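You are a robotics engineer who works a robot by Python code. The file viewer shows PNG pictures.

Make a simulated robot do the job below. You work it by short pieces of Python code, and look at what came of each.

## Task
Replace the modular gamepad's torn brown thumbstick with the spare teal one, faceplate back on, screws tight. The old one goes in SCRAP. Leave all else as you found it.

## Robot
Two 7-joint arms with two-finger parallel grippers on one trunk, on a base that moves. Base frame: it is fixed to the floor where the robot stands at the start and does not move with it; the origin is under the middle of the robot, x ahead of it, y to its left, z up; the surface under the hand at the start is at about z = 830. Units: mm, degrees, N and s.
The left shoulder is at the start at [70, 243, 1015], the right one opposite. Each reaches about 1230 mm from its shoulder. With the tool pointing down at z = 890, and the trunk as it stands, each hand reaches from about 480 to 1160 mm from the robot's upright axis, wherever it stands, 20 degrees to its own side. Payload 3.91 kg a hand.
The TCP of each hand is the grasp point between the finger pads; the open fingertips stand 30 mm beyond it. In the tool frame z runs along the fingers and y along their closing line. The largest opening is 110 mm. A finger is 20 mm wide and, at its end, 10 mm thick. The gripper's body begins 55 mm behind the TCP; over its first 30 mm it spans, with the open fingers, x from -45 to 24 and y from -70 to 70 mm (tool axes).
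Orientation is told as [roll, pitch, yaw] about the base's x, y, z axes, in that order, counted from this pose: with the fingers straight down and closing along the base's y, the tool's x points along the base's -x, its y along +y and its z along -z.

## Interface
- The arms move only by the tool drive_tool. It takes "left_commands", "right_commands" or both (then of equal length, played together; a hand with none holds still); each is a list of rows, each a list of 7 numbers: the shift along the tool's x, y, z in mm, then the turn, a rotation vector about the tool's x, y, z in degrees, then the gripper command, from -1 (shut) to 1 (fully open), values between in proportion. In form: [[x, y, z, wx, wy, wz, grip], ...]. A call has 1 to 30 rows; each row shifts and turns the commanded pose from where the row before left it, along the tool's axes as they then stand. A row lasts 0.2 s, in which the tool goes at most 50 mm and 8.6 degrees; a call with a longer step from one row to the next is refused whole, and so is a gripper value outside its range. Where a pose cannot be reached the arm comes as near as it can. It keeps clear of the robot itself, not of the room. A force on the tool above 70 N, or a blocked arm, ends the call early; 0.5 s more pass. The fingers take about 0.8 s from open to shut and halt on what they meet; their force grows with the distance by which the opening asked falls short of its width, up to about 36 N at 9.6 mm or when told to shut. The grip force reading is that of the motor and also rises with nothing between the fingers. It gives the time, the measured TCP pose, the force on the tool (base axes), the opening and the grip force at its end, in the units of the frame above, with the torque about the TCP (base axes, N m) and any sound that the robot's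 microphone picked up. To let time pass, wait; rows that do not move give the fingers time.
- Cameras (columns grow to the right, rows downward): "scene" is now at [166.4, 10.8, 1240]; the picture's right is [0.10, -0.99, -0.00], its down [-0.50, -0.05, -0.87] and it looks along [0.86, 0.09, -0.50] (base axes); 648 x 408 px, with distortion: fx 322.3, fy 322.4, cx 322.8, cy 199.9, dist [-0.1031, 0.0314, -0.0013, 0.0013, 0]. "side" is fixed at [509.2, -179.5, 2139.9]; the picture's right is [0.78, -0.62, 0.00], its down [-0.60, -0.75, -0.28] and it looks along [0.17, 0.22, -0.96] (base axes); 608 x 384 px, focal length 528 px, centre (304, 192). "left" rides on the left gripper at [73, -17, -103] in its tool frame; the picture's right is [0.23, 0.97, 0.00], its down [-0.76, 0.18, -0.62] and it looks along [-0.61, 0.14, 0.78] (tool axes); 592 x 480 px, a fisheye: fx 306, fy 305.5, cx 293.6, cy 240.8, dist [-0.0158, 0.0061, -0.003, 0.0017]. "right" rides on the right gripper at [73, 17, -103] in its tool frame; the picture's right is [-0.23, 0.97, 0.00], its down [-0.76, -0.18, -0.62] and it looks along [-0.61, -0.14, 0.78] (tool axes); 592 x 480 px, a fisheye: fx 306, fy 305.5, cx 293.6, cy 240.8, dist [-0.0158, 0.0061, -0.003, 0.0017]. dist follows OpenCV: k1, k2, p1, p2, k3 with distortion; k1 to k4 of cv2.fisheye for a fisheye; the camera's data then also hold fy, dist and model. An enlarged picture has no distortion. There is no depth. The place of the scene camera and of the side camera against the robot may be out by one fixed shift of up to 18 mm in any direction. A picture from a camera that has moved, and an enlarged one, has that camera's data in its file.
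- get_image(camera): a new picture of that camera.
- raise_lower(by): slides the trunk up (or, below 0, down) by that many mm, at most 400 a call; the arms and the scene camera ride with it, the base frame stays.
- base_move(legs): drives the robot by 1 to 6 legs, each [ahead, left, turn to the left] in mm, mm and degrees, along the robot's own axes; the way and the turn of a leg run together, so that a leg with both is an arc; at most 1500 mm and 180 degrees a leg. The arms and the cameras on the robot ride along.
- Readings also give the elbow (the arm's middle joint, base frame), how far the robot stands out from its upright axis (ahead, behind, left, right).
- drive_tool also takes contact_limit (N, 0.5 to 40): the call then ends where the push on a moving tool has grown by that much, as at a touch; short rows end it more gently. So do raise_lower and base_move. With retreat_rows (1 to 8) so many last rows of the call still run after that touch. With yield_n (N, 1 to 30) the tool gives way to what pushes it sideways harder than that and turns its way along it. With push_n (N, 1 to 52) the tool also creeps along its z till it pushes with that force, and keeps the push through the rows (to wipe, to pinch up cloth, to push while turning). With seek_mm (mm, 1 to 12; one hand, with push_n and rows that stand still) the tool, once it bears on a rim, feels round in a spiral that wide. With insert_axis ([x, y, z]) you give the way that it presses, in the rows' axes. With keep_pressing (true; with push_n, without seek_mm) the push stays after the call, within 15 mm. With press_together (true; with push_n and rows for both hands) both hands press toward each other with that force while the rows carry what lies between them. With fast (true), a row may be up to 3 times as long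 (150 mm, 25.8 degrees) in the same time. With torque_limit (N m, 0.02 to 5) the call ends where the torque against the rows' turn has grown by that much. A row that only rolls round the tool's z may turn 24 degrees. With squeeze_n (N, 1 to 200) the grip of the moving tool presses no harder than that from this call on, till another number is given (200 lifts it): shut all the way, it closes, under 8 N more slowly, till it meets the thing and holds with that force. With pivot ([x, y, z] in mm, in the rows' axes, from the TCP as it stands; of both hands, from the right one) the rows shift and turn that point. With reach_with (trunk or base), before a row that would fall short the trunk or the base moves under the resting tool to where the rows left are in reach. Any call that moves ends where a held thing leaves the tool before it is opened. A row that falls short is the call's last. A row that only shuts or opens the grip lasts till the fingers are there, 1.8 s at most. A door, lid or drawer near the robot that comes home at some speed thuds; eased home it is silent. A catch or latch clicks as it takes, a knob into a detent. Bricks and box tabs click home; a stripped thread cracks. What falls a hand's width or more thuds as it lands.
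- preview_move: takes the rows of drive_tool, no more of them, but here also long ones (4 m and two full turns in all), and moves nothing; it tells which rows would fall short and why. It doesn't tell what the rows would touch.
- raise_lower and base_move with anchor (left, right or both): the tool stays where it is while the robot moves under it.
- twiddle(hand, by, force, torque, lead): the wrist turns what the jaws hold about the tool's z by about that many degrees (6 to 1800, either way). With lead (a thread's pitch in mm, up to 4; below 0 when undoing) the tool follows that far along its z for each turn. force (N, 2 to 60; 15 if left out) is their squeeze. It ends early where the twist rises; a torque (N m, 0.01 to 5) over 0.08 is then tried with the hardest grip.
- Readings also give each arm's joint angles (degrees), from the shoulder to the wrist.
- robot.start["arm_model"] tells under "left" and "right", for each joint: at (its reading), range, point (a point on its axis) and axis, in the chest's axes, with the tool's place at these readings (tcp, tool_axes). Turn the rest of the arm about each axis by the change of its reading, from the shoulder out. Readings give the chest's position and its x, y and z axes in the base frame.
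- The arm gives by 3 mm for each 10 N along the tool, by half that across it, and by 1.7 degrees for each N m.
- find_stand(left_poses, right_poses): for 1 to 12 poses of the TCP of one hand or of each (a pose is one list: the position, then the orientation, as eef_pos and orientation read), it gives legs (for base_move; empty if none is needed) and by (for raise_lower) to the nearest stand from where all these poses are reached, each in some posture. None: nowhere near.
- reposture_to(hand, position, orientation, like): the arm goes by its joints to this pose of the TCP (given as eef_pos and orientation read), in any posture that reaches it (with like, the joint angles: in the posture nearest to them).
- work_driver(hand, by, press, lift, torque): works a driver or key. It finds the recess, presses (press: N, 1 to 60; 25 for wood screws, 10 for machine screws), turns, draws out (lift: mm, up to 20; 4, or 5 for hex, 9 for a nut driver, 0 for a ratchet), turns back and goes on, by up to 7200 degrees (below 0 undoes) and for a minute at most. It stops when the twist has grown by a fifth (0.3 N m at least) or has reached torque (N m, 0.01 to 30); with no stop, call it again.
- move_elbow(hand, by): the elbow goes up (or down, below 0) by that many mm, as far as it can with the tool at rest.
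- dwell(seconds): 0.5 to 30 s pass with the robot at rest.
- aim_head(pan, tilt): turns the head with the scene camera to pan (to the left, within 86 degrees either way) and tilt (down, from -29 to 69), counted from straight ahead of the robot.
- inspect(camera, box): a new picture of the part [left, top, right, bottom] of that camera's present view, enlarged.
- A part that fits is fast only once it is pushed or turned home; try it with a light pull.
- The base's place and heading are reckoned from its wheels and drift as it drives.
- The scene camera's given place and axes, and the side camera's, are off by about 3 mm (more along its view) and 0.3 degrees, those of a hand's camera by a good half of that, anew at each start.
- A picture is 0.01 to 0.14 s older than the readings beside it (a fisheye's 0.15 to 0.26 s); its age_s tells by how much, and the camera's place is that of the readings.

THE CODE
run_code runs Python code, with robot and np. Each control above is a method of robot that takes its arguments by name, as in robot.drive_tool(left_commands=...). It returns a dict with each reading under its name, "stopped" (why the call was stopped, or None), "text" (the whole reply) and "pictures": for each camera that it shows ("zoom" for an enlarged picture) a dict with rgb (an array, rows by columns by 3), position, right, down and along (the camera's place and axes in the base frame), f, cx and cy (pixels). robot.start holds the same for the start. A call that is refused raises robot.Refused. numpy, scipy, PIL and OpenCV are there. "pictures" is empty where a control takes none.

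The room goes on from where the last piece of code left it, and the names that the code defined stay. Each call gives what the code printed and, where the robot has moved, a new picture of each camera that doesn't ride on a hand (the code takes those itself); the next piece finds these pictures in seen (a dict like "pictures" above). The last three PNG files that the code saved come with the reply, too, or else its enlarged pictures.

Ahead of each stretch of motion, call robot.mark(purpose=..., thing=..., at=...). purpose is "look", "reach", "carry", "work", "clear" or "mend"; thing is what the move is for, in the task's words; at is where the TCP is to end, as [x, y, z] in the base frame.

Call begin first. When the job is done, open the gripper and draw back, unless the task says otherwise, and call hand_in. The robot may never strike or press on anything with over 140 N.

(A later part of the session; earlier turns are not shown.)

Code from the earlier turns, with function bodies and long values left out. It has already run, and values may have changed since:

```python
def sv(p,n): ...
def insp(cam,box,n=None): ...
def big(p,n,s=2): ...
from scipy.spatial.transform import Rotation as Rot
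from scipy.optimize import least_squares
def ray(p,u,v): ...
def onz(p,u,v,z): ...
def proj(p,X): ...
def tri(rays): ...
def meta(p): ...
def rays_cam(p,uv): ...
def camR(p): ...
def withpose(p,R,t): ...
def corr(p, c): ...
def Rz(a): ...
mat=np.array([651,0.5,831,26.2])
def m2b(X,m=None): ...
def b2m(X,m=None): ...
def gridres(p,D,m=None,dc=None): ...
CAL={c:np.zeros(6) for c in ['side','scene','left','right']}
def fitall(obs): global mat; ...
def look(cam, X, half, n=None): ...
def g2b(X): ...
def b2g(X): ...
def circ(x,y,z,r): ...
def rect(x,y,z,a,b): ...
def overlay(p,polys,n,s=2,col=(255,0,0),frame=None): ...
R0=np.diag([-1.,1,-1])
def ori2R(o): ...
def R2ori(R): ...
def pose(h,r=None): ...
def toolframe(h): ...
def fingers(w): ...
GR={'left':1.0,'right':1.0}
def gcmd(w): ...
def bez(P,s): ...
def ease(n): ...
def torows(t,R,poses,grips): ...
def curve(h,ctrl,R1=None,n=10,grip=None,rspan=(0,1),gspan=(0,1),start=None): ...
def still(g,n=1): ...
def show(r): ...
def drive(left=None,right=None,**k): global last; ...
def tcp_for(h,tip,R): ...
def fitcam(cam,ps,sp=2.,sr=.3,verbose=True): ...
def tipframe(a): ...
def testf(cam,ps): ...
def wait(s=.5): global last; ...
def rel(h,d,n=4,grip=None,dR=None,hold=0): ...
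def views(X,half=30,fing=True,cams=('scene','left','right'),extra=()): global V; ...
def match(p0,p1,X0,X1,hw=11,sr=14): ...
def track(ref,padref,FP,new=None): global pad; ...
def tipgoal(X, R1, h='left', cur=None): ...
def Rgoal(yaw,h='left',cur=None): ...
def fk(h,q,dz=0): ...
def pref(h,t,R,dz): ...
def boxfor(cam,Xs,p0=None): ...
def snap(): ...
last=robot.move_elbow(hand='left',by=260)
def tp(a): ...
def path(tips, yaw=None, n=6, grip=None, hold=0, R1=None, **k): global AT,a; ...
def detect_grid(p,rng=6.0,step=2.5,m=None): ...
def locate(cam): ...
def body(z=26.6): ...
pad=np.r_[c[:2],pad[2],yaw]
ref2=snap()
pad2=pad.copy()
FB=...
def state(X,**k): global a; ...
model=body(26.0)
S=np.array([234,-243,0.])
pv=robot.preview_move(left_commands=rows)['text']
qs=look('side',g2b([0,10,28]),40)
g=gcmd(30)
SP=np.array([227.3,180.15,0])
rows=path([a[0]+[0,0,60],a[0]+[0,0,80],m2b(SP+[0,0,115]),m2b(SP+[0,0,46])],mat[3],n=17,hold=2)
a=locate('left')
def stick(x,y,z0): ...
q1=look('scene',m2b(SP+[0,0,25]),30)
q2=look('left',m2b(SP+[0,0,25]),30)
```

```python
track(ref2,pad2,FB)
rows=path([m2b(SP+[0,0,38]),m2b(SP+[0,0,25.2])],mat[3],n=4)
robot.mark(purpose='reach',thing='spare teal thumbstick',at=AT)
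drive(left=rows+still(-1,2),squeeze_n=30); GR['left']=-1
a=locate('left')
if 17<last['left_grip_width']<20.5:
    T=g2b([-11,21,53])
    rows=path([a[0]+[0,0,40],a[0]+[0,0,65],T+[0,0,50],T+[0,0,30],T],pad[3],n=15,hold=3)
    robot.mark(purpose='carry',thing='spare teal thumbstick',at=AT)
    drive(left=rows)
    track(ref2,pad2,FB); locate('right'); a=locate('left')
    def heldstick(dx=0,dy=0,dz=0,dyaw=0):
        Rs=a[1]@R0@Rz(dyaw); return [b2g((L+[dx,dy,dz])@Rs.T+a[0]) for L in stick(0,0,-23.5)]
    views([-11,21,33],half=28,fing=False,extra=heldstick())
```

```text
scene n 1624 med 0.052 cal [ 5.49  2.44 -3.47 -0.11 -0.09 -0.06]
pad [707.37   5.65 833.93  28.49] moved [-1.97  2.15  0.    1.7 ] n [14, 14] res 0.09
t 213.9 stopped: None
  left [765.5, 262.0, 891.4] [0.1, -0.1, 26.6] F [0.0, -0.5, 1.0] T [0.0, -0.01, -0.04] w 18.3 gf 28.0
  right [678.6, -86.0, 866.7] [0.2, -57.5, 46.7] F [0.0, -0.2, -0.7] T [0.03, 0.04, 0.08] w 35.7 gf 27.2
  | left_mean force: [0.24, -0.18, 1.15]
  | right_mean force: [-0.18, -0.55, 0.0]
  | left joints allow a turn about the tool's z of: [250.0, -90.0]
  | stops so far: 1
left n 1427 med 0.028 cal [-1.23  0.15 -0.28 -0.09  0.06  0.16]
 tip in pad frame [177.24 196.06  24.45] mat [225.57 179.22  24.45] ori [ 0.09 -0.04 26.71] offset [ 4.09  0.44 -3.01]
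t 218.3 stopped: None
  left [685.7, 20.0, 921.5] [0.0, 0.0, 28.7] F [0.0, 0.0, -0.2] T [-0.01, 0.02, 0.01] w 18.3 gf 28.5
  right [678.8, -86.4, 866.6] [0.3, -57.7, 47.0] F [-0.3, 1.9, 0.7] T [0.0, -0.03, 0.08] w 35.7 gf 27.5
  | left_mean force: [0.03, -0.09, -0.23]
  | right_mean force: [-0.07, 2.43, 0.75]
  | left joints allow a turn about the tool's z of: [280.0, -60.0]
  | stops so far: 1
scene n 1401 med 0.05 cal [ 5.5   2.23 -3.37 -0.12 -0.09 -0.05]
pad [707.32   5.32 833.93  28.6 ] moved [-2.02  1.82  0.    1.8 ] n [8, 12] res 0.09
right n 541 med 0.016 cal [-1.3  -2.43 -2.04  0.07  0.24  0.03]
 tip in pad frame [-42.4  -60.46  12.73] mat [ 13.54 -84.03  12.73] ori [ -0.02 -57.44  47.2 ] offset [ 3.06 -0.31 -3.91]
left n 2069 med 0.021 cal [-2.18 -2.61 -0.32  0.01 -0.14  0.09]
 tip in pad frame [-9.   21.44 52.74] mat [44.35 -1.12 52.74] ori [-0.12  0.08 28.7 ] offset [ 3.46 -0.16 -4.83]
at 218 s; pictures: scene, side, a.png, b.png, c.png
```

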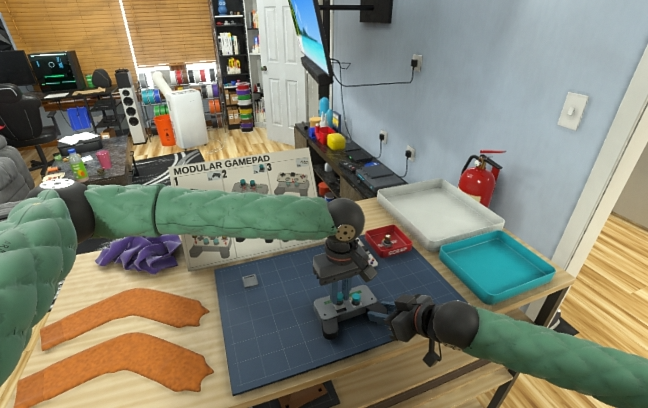

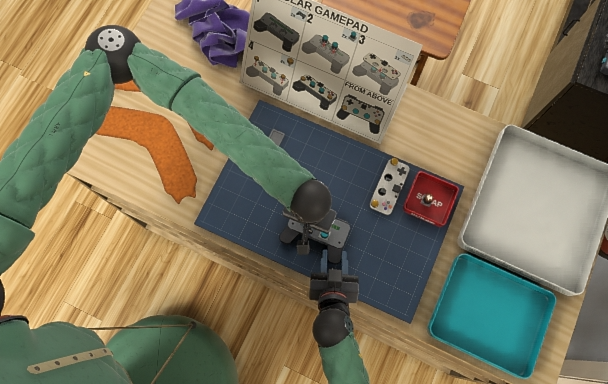

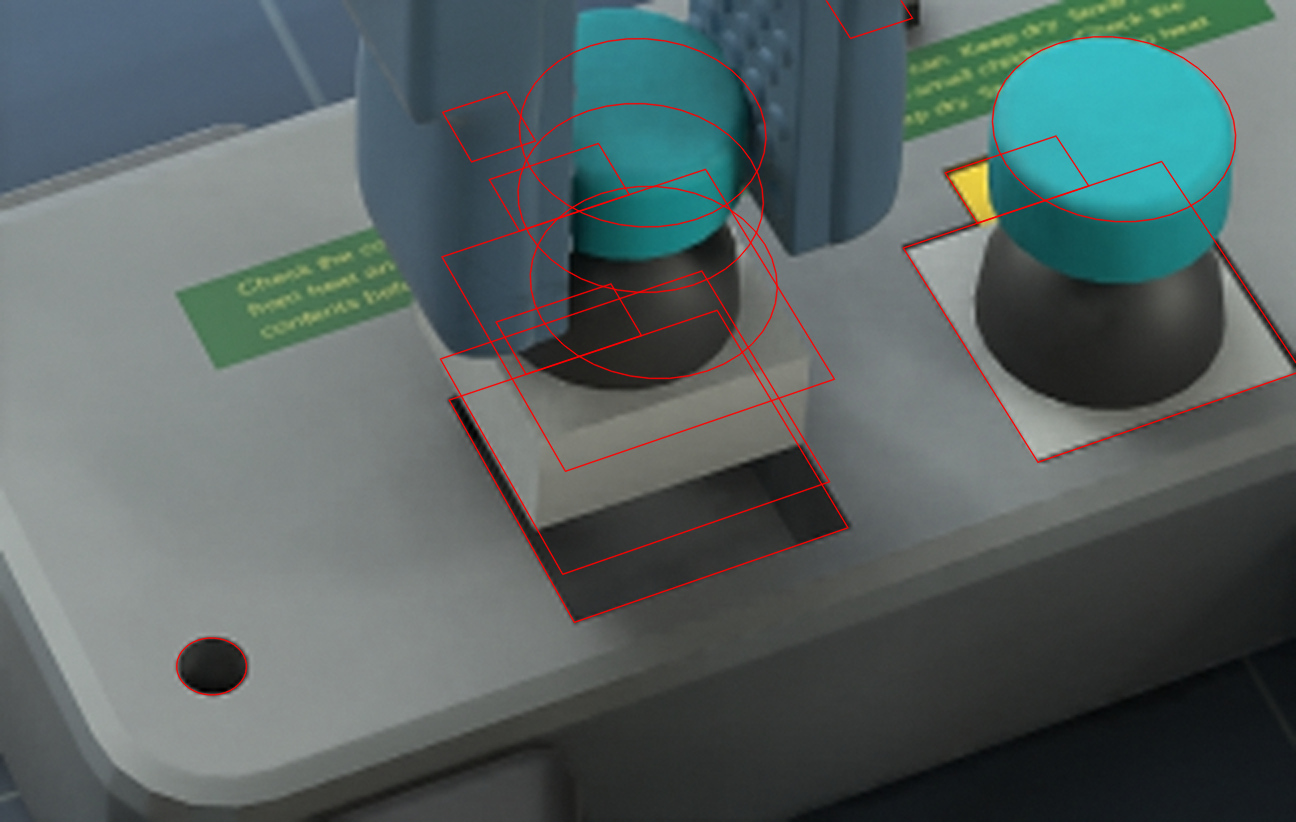

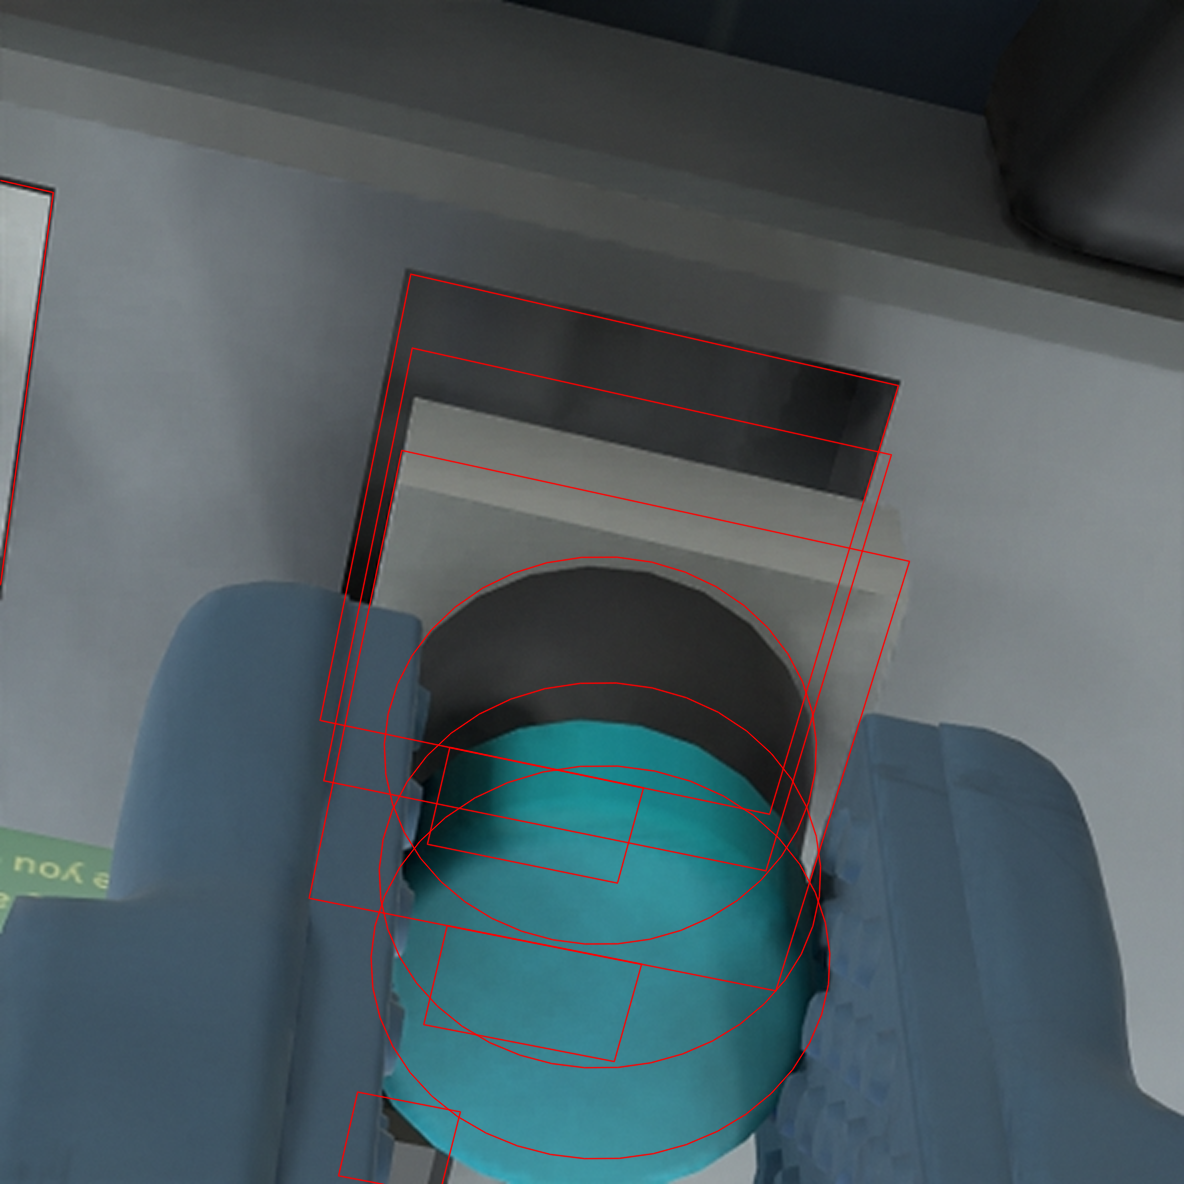

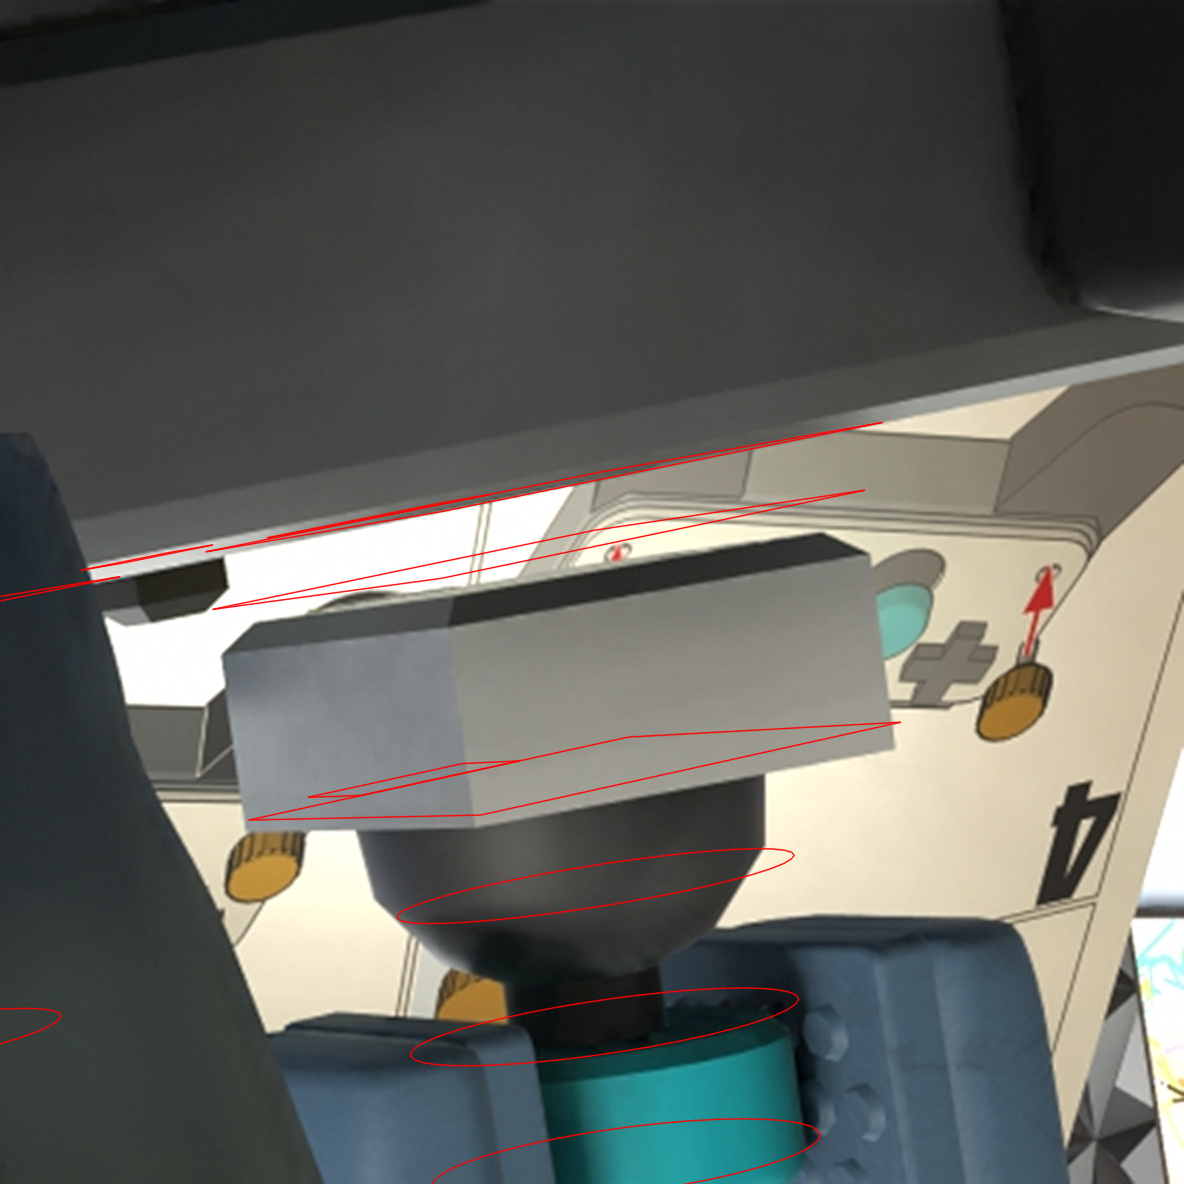

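```python
ob=[('scene',(-12,12,1.5),(537,529)),('right',(-12,12,1.5),(868,553)),('scene',(-12,-12,1.5),(803,443)),('left',(-12,-12,1.5),(414,397)),('right',(-12,-12,1.5),(449,623)),
('scene',(-12,-12,12),(808,353)),('right',(-12,-12,12),(475,828)),('right',(-12,12,12),(895,748)),('left',(-12,12,12),(909,598)),('right',(12,-12,12),(246,829)),('right',(12,-12,1.5),(222,657))]
def f(x):
    Rm=Rot.from_rotvec(x[3:],degrees=True).as_matrix()
    return np.concatenate([proj(V[c],g2b(Rm@np.array(X,float)+x[:3]))[0]-np.array(u)/2 for c,X,u in ob])
s=least_squares(f,[-8,21,30,0,0,0]); print(s.x,s.fun)
Rm=Rz(pad[3])@Rot.from_rotvec(s.x[3:],degrees=True).as_matrix(); pm=g2b(s.x[:3])
inh=(a[1].T@(pm-a[0]),a[1].T@Rm); print(inh[0])
def for_part(X,Rp):  # fingertip place and tool axes that put the held part's origin at X with axes Rp
    Rt=Rp@inh[1].T; return np.array(X)-Rt@inh[0],Rt
tip,Rt=for_part(g2b([-11,21,26.0]),Rz(pad[3])); print(b2g(tip),R2ori(Rt))
rows=path([tip+[0,0,3],tip],R1=Rt,n=3,hold=2)
robot.mark(purpose='carry',thing='spare teal thumbstick',at=AT)
drive(left=rows,contact_limit=4)
track(ref2,pad2,FB); locate('right'); a=locate('left')
def heldpolys(Ls): return [b2g((L@inh[1].T+inh[0])@a[1].T+a[0]) for L in Ls]
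print('module',b2g(a[0]+a[1]@inh[0]))
views([-11,21,33],half=28,fing=False,extra=heldpolys([rect(0,0,z,12,12) for z in (1.5,12)]))
```

```text
[-7.32 22.38 30.51  1.67 -0.39  0.6 ] [ 4.35  3.97  0.04 -2.04  4.21  3.14  3.14  4.5  -2.05 -0.03  5.82  2.94 -0.56  0.45 -0.19  1.4   2.09  4.79  1.37  3.04  0.01 -2.7 ]
[-1.71  0.99 22.22]
[-12.53  20.72  48.26] [-1.79  0.46 28.09]
t 219.5 stopped: None
  left [683.2, 18.0, 916.3] [-1.7, 0.2, 28.1] F [0.2, 0.7, -0.7] T [0.04, -0.02, 0.02] w 18.3 gf 28.1
  right [679.2, -88.1, 865.7] [0.3, -57.7, 47.0] F [-0.2, 1.3, 0.1] T [-0.01, -0.04, -0.02] w 35.7 gf 27.7
  | left_mean force: [-0.29, -0.14, -0.19]
  | right_mean force: [-0.19, 1.1, 0.26]
  | left joints allow a turn about the tool's z of: [280.0, -80.0]
  | stops so far: 1
scene n 1384 med 0.05 cal [ 5.46  2.25 -3.42 -0.12 -0.09 -0.06]
pad [707.29   5.13 833.93  28.58] moved [-2.04  1.63  0.    1.79] n [7, 11] res 0.09
right n 493 med 0.016 cal [-1.28 -2.49 -2.07  0.07  0.24  0.03]
 tip in pad frame [-42.4  -60.47  12.73] mat [ 13.42 -84.19  12.73] ori [ -0.02 -57.42  47.2 ] offset [ 2.62  1.19 -3.01]
left n 1879 med 0.023 cal [-1.21 -0.89  0.38  0.05 -0.07  0.05]
 tip in pad frame [-12.88  20.59  48.88] mat [40.39 -2.24 48.88] ori [-1.81  0.35 28.16] offset [ 2.6  -0.11 -3.5 ]
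module [-11.31  20.86  26.62]
at 220 s; pictures: scene, side, a.png, b.png, c.png
```

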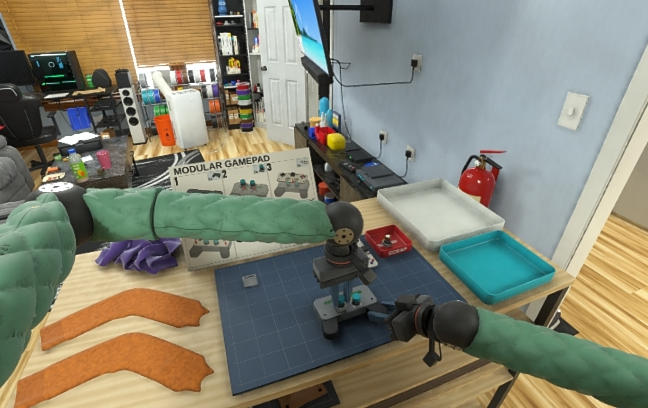

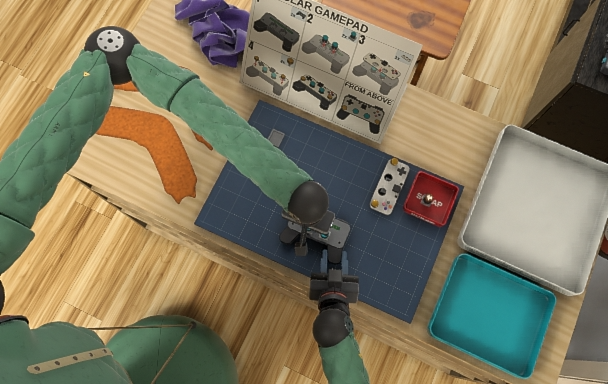

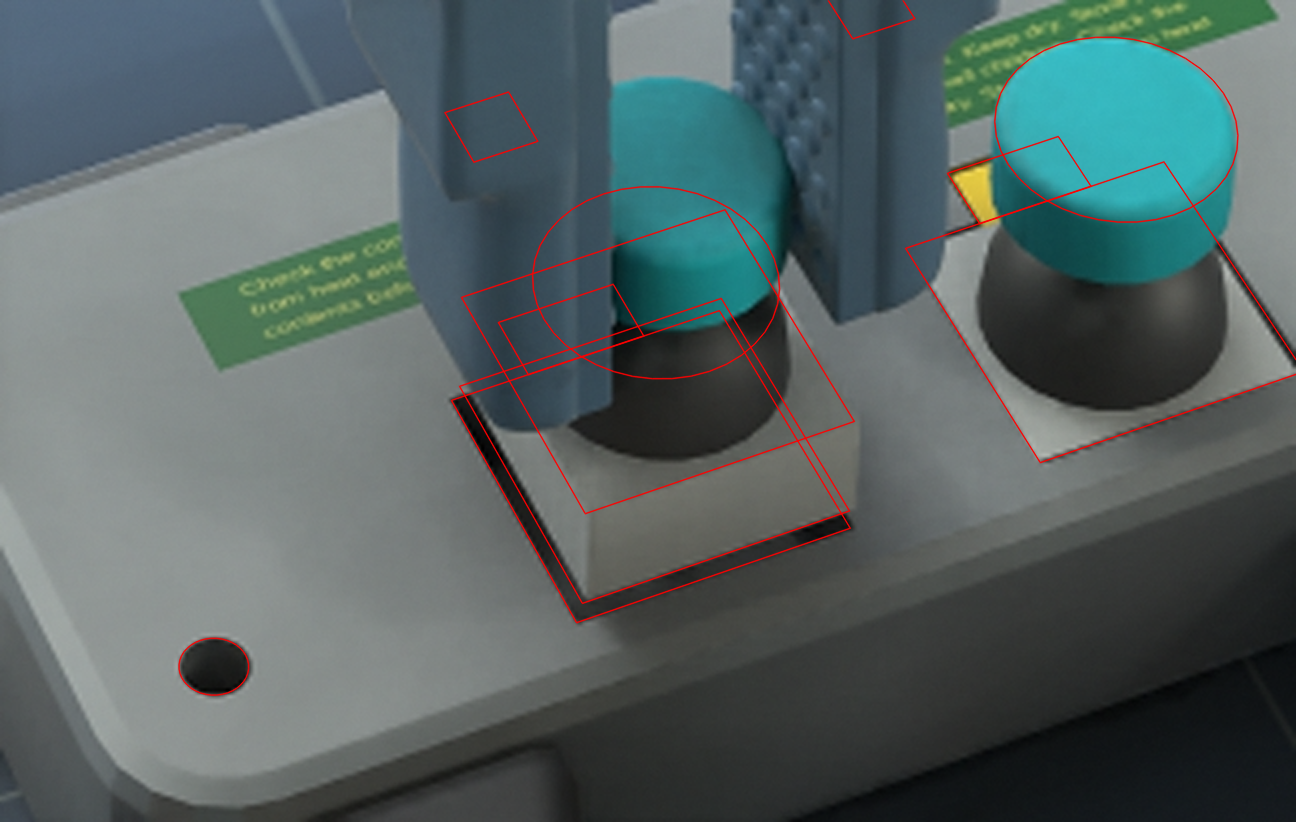

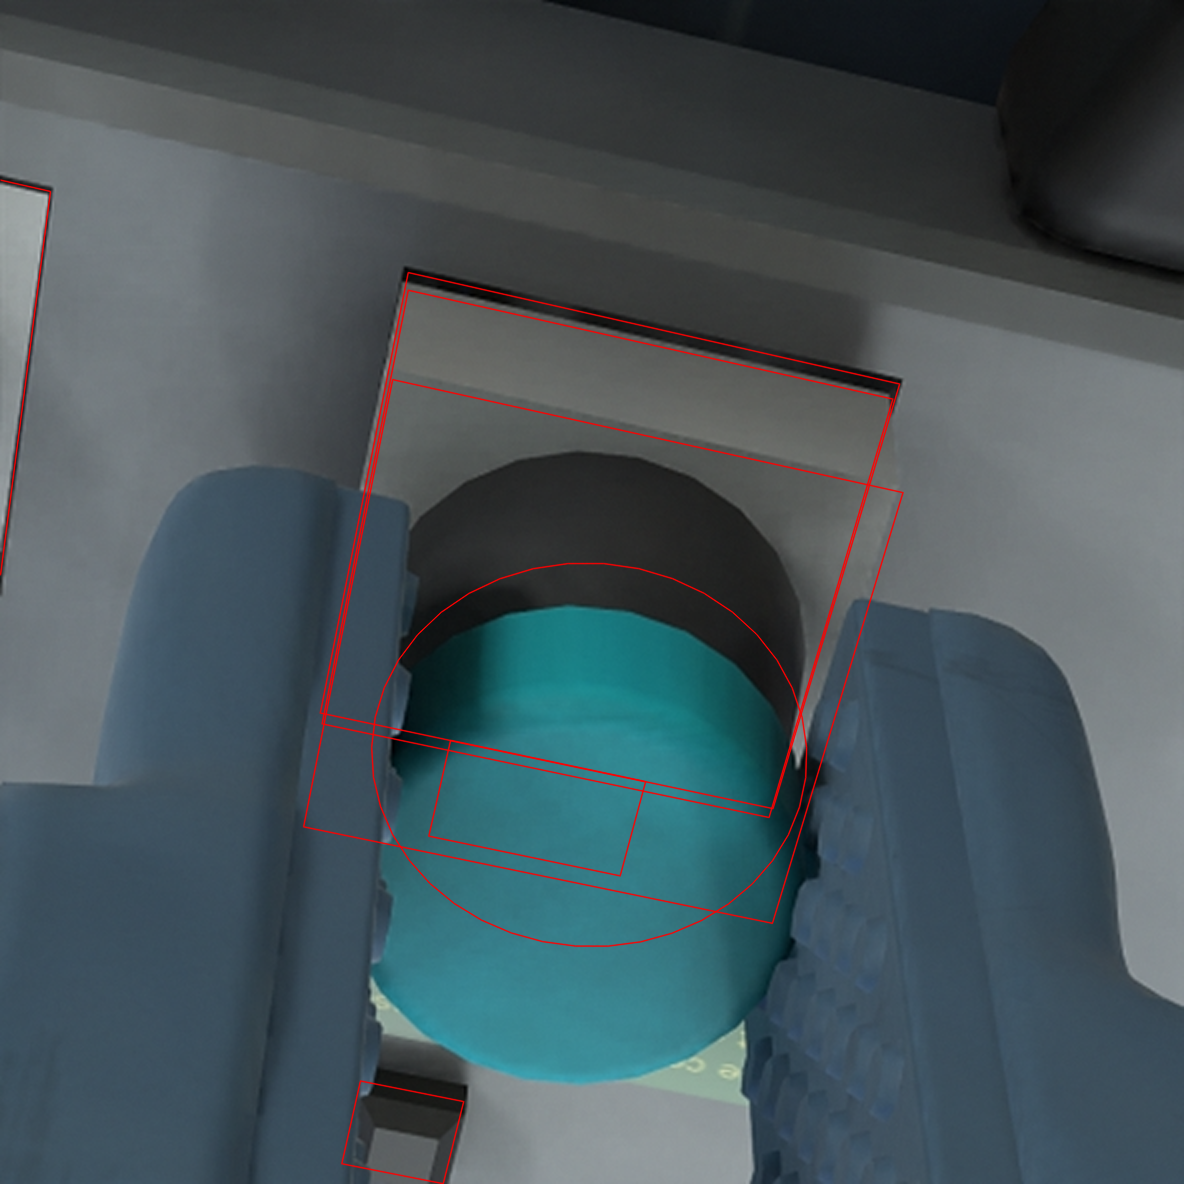

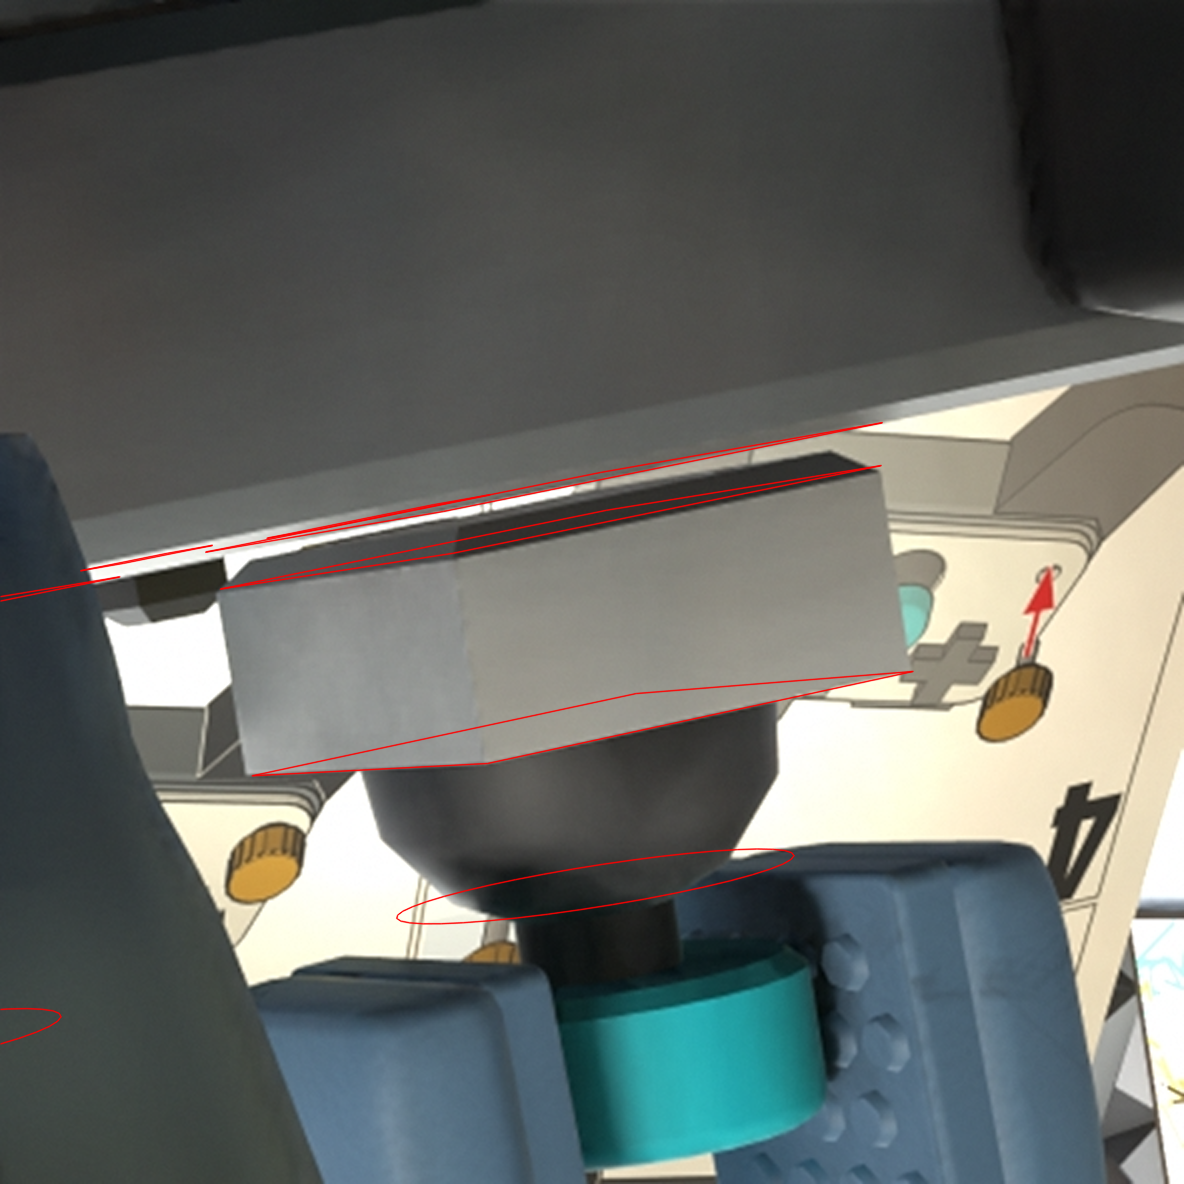

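```python
p1=a[0]+Rz(pad[3])@[0.4,0.35,-1.5]
rows=path([p1],n=1)+path([p1+[0,0,-12.5]],n=6,hold=2)
robot.mark(purpose='work',thing='spare teal thumbstick',at=AT)
drive(left=rows,contact_limit=8)
track(ref2,pad2,FB); locate('right'); a=locate('left')
print('module',b2g(a[0]+a[1]@inh[0]))
views([-11,21,33],half=28,fing=False)
```

```text
t 221.5 stopped: None
  left [683.0, 16.6, 903.7] [-1.7, 0.1, 28.1] F [-0.6, 0.1, 1.8] T [0.0, -0.02, -0.01] w 18.3 gf 28.6
  right [679.1, -88.3, 865.7] [0.3, -57.5, 47.0] F [-0.6, 0.2, 0.5] T [0.0, -0.04, 0.05] w 35.7 gf 27.2
  | left_mean force: [-0.42, -0.59, 1.97]
  | right_mean force: [-0.31, 0.52, 0.48]
  | left joints allow a turn about the tool's z of: [280.0, -70.0]
  | stops so far: 1
scene n 1392 med 0.051 cal [ 5.45  2.31 -3.36 -0.12 -0.09 -0.05]
pad [707.2    4.89 833.93  28.61] moved [-2.13  1.39  0.    1.81] n [6, 11] res 0.11
right n 544 med 0.016 cal [-1.29 -2.49 -2.13  0.08  0.23  0.03]
 tip in pad frame [-42.48 -60.44  12.73] mat [ 13.17 -84.35  12.73] ori [ -0.03 -57.39  47.15] offset [ 2.61  1.17 -2.92]
left n 1514 med 0.022 cal [-2.03 -0.48  0.38  0.01 -0.08 -0.02]
 tip in pad frame [-12.07  21.09  36.05] mat [41.   -1.9  36.05] ori [-1.82  0.35 28.17] offset [ 3.14  1.84 -3.72]
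module [-10.49  21.36  13.8 ]
at 222 s; pictures: scene, side, a.png, b.png, c.png
```

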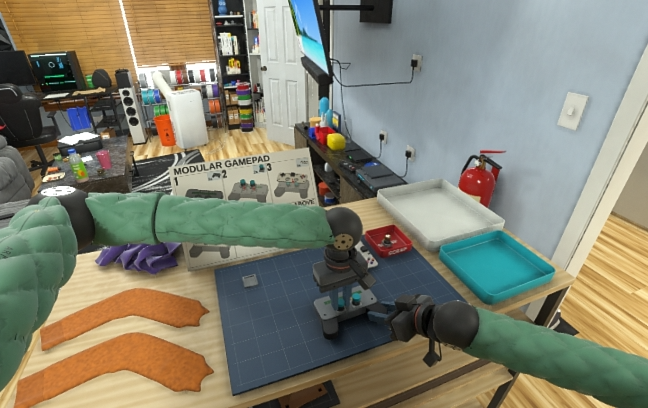

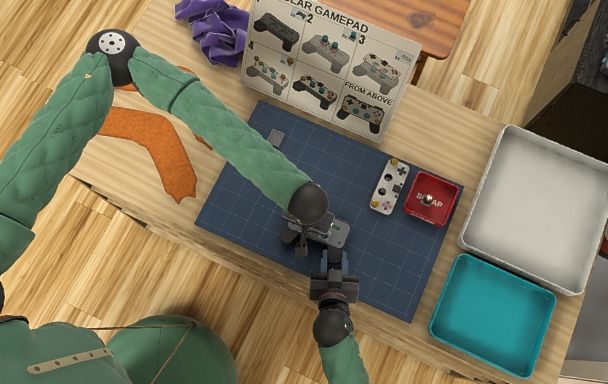

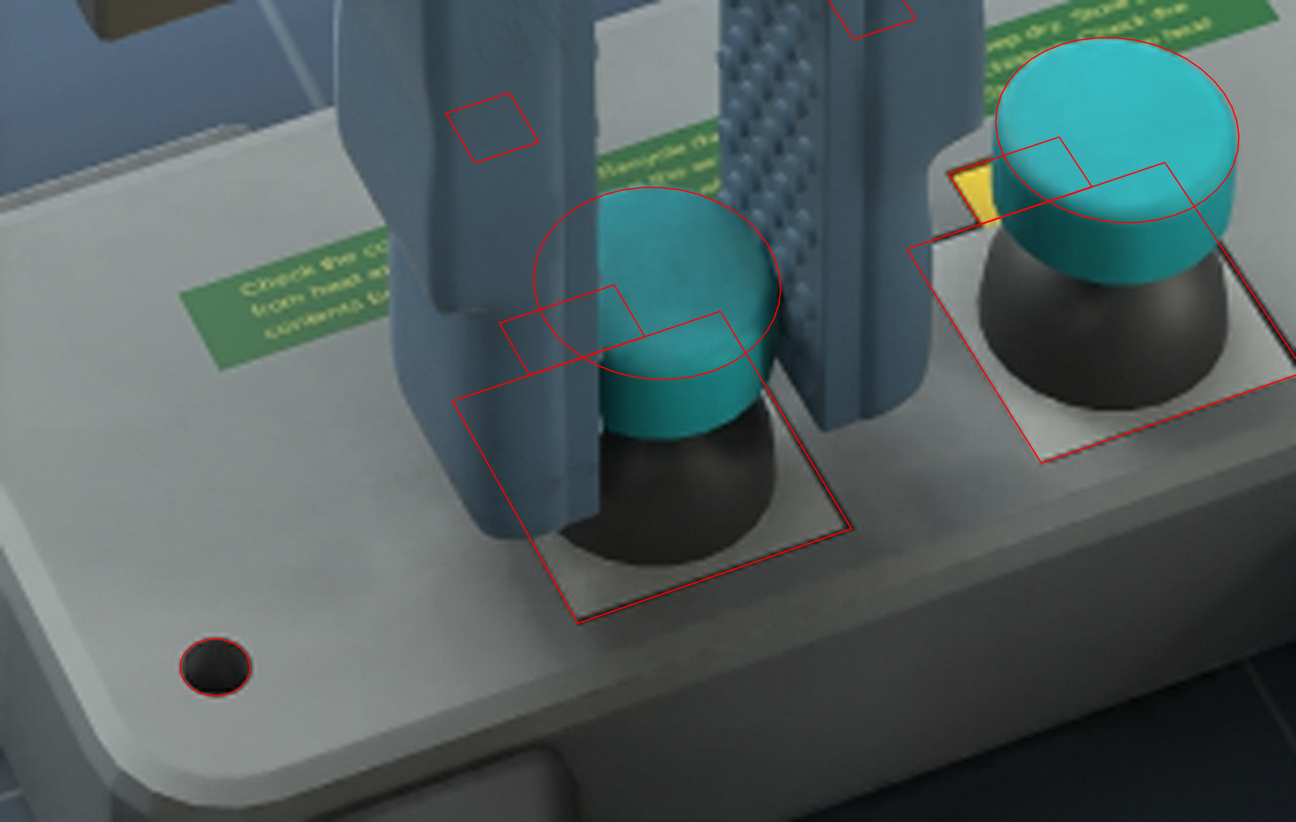

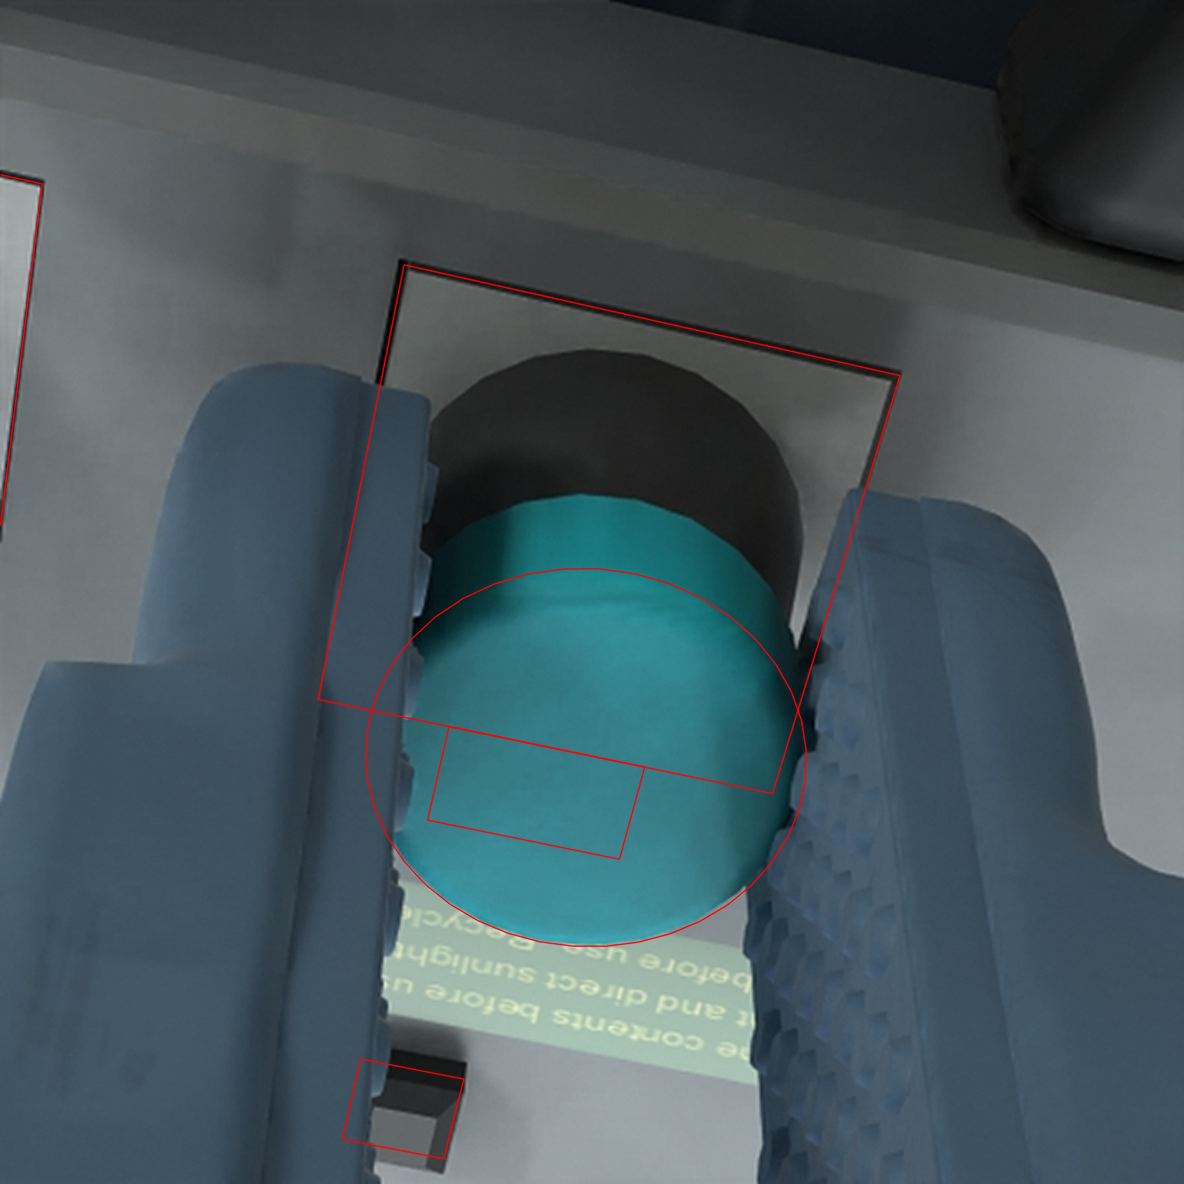

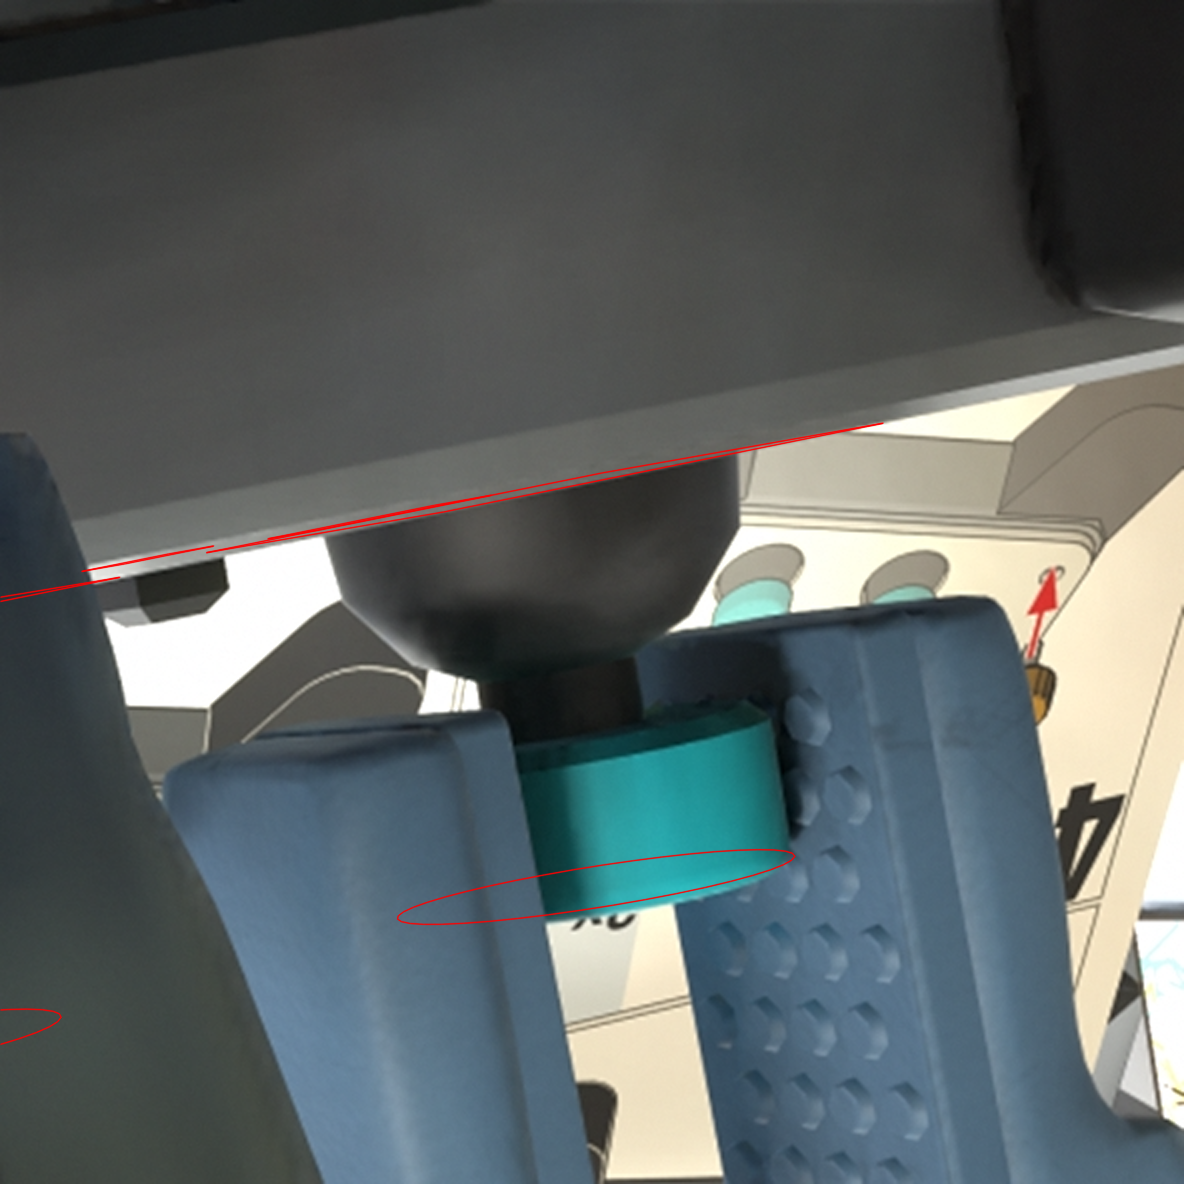

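```python
rows=path([a[0]+[0,0,-4.2]],n=3,hold=2)
robot.mark(purpose='work',thing='spare teal thumbstick',at=AT)
drive(left=rows,contact_limit=22)
pz=look('right',g2b([-11,21,33]),28); overlay(pz,model,'a.png')
drive(left=path([a[0]+[0,0,5.6]],n=3,hold=3))
locate('right'); a=locate('left')
print('module',b2g(a[0]+a[1]@inh[0]))
pz=look('right',g2b([-11,21,33]),28); overlay(pz,model,'b.png')
```

```text
t 222.7 stopped: None
  left [682.9, 16.6, 903.6] [-1.7, 0.1, 28.1] F [-1.0, 1.0, 11.4] T [0.05, 0.01, 0.0] w 18.3 gf 28.7
  right [679.0, -88.4, 865.7] [0.3, -57.5, 47.0] F [-0.6, -0.9, 0.1] T [-0.04, -0.02, -0.05] w 35.7 gf 28.3
  | left_mean force: [-0.91, 0.36, 11.18]
  | right_mean force: [0.12, -0.5, 0.06]
  | left joints allow a turn about the tool's z of: [280.0, -70.0]
  | stops so far: 1
t 224.0 stopped: None
  left [683.5, 17.8, 904.8] [-1.7, 0.2, 28.1] F [0.4, 0.8, 0.0] T [0.01, 0.01, -0.03] w 18.3 gf 28.6
  right [679.1, -88.4, 865.8] [0.3, -57.5, 47.0] F [-0.1, -1.2, -0.2] T [-0.1, 0.0, 0.07] w 35.9 gf 27.6
  | left_mean force: [-0.07, 0.03, -0.32]
  | right_mean force: [-0.99, -0.16, 0.18]
  | left joints allow a turn about the tool's z of: [280.0, -70.0]
  | stops so far: 1
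right n 508 med 0.016 cal [-1.33 -2.45 -2.07  0.07  0.23  0.03]
 tip in pad frame [-42.55 -60.55  12.75] mat [ 13.11 -84.46  12.75] ori [ -0.02 -57.38  47.13] offset [ 2.6   1.15 -2.99]
left n 1530 med 0.022 cal [-1.17 -1.08 -0.06 -0.02 -0.1   0.07]
 tip in pad frame [-11.93  21.24  36.53] mat [41.13 -1.74 36.53] ori [-1.82  0.41 28.17] offset [ 2.73  0.86 -4.35]
module [-10.38  21.51  14.27]
at 224 s; pictures: scene, side, a.png, b.png
```

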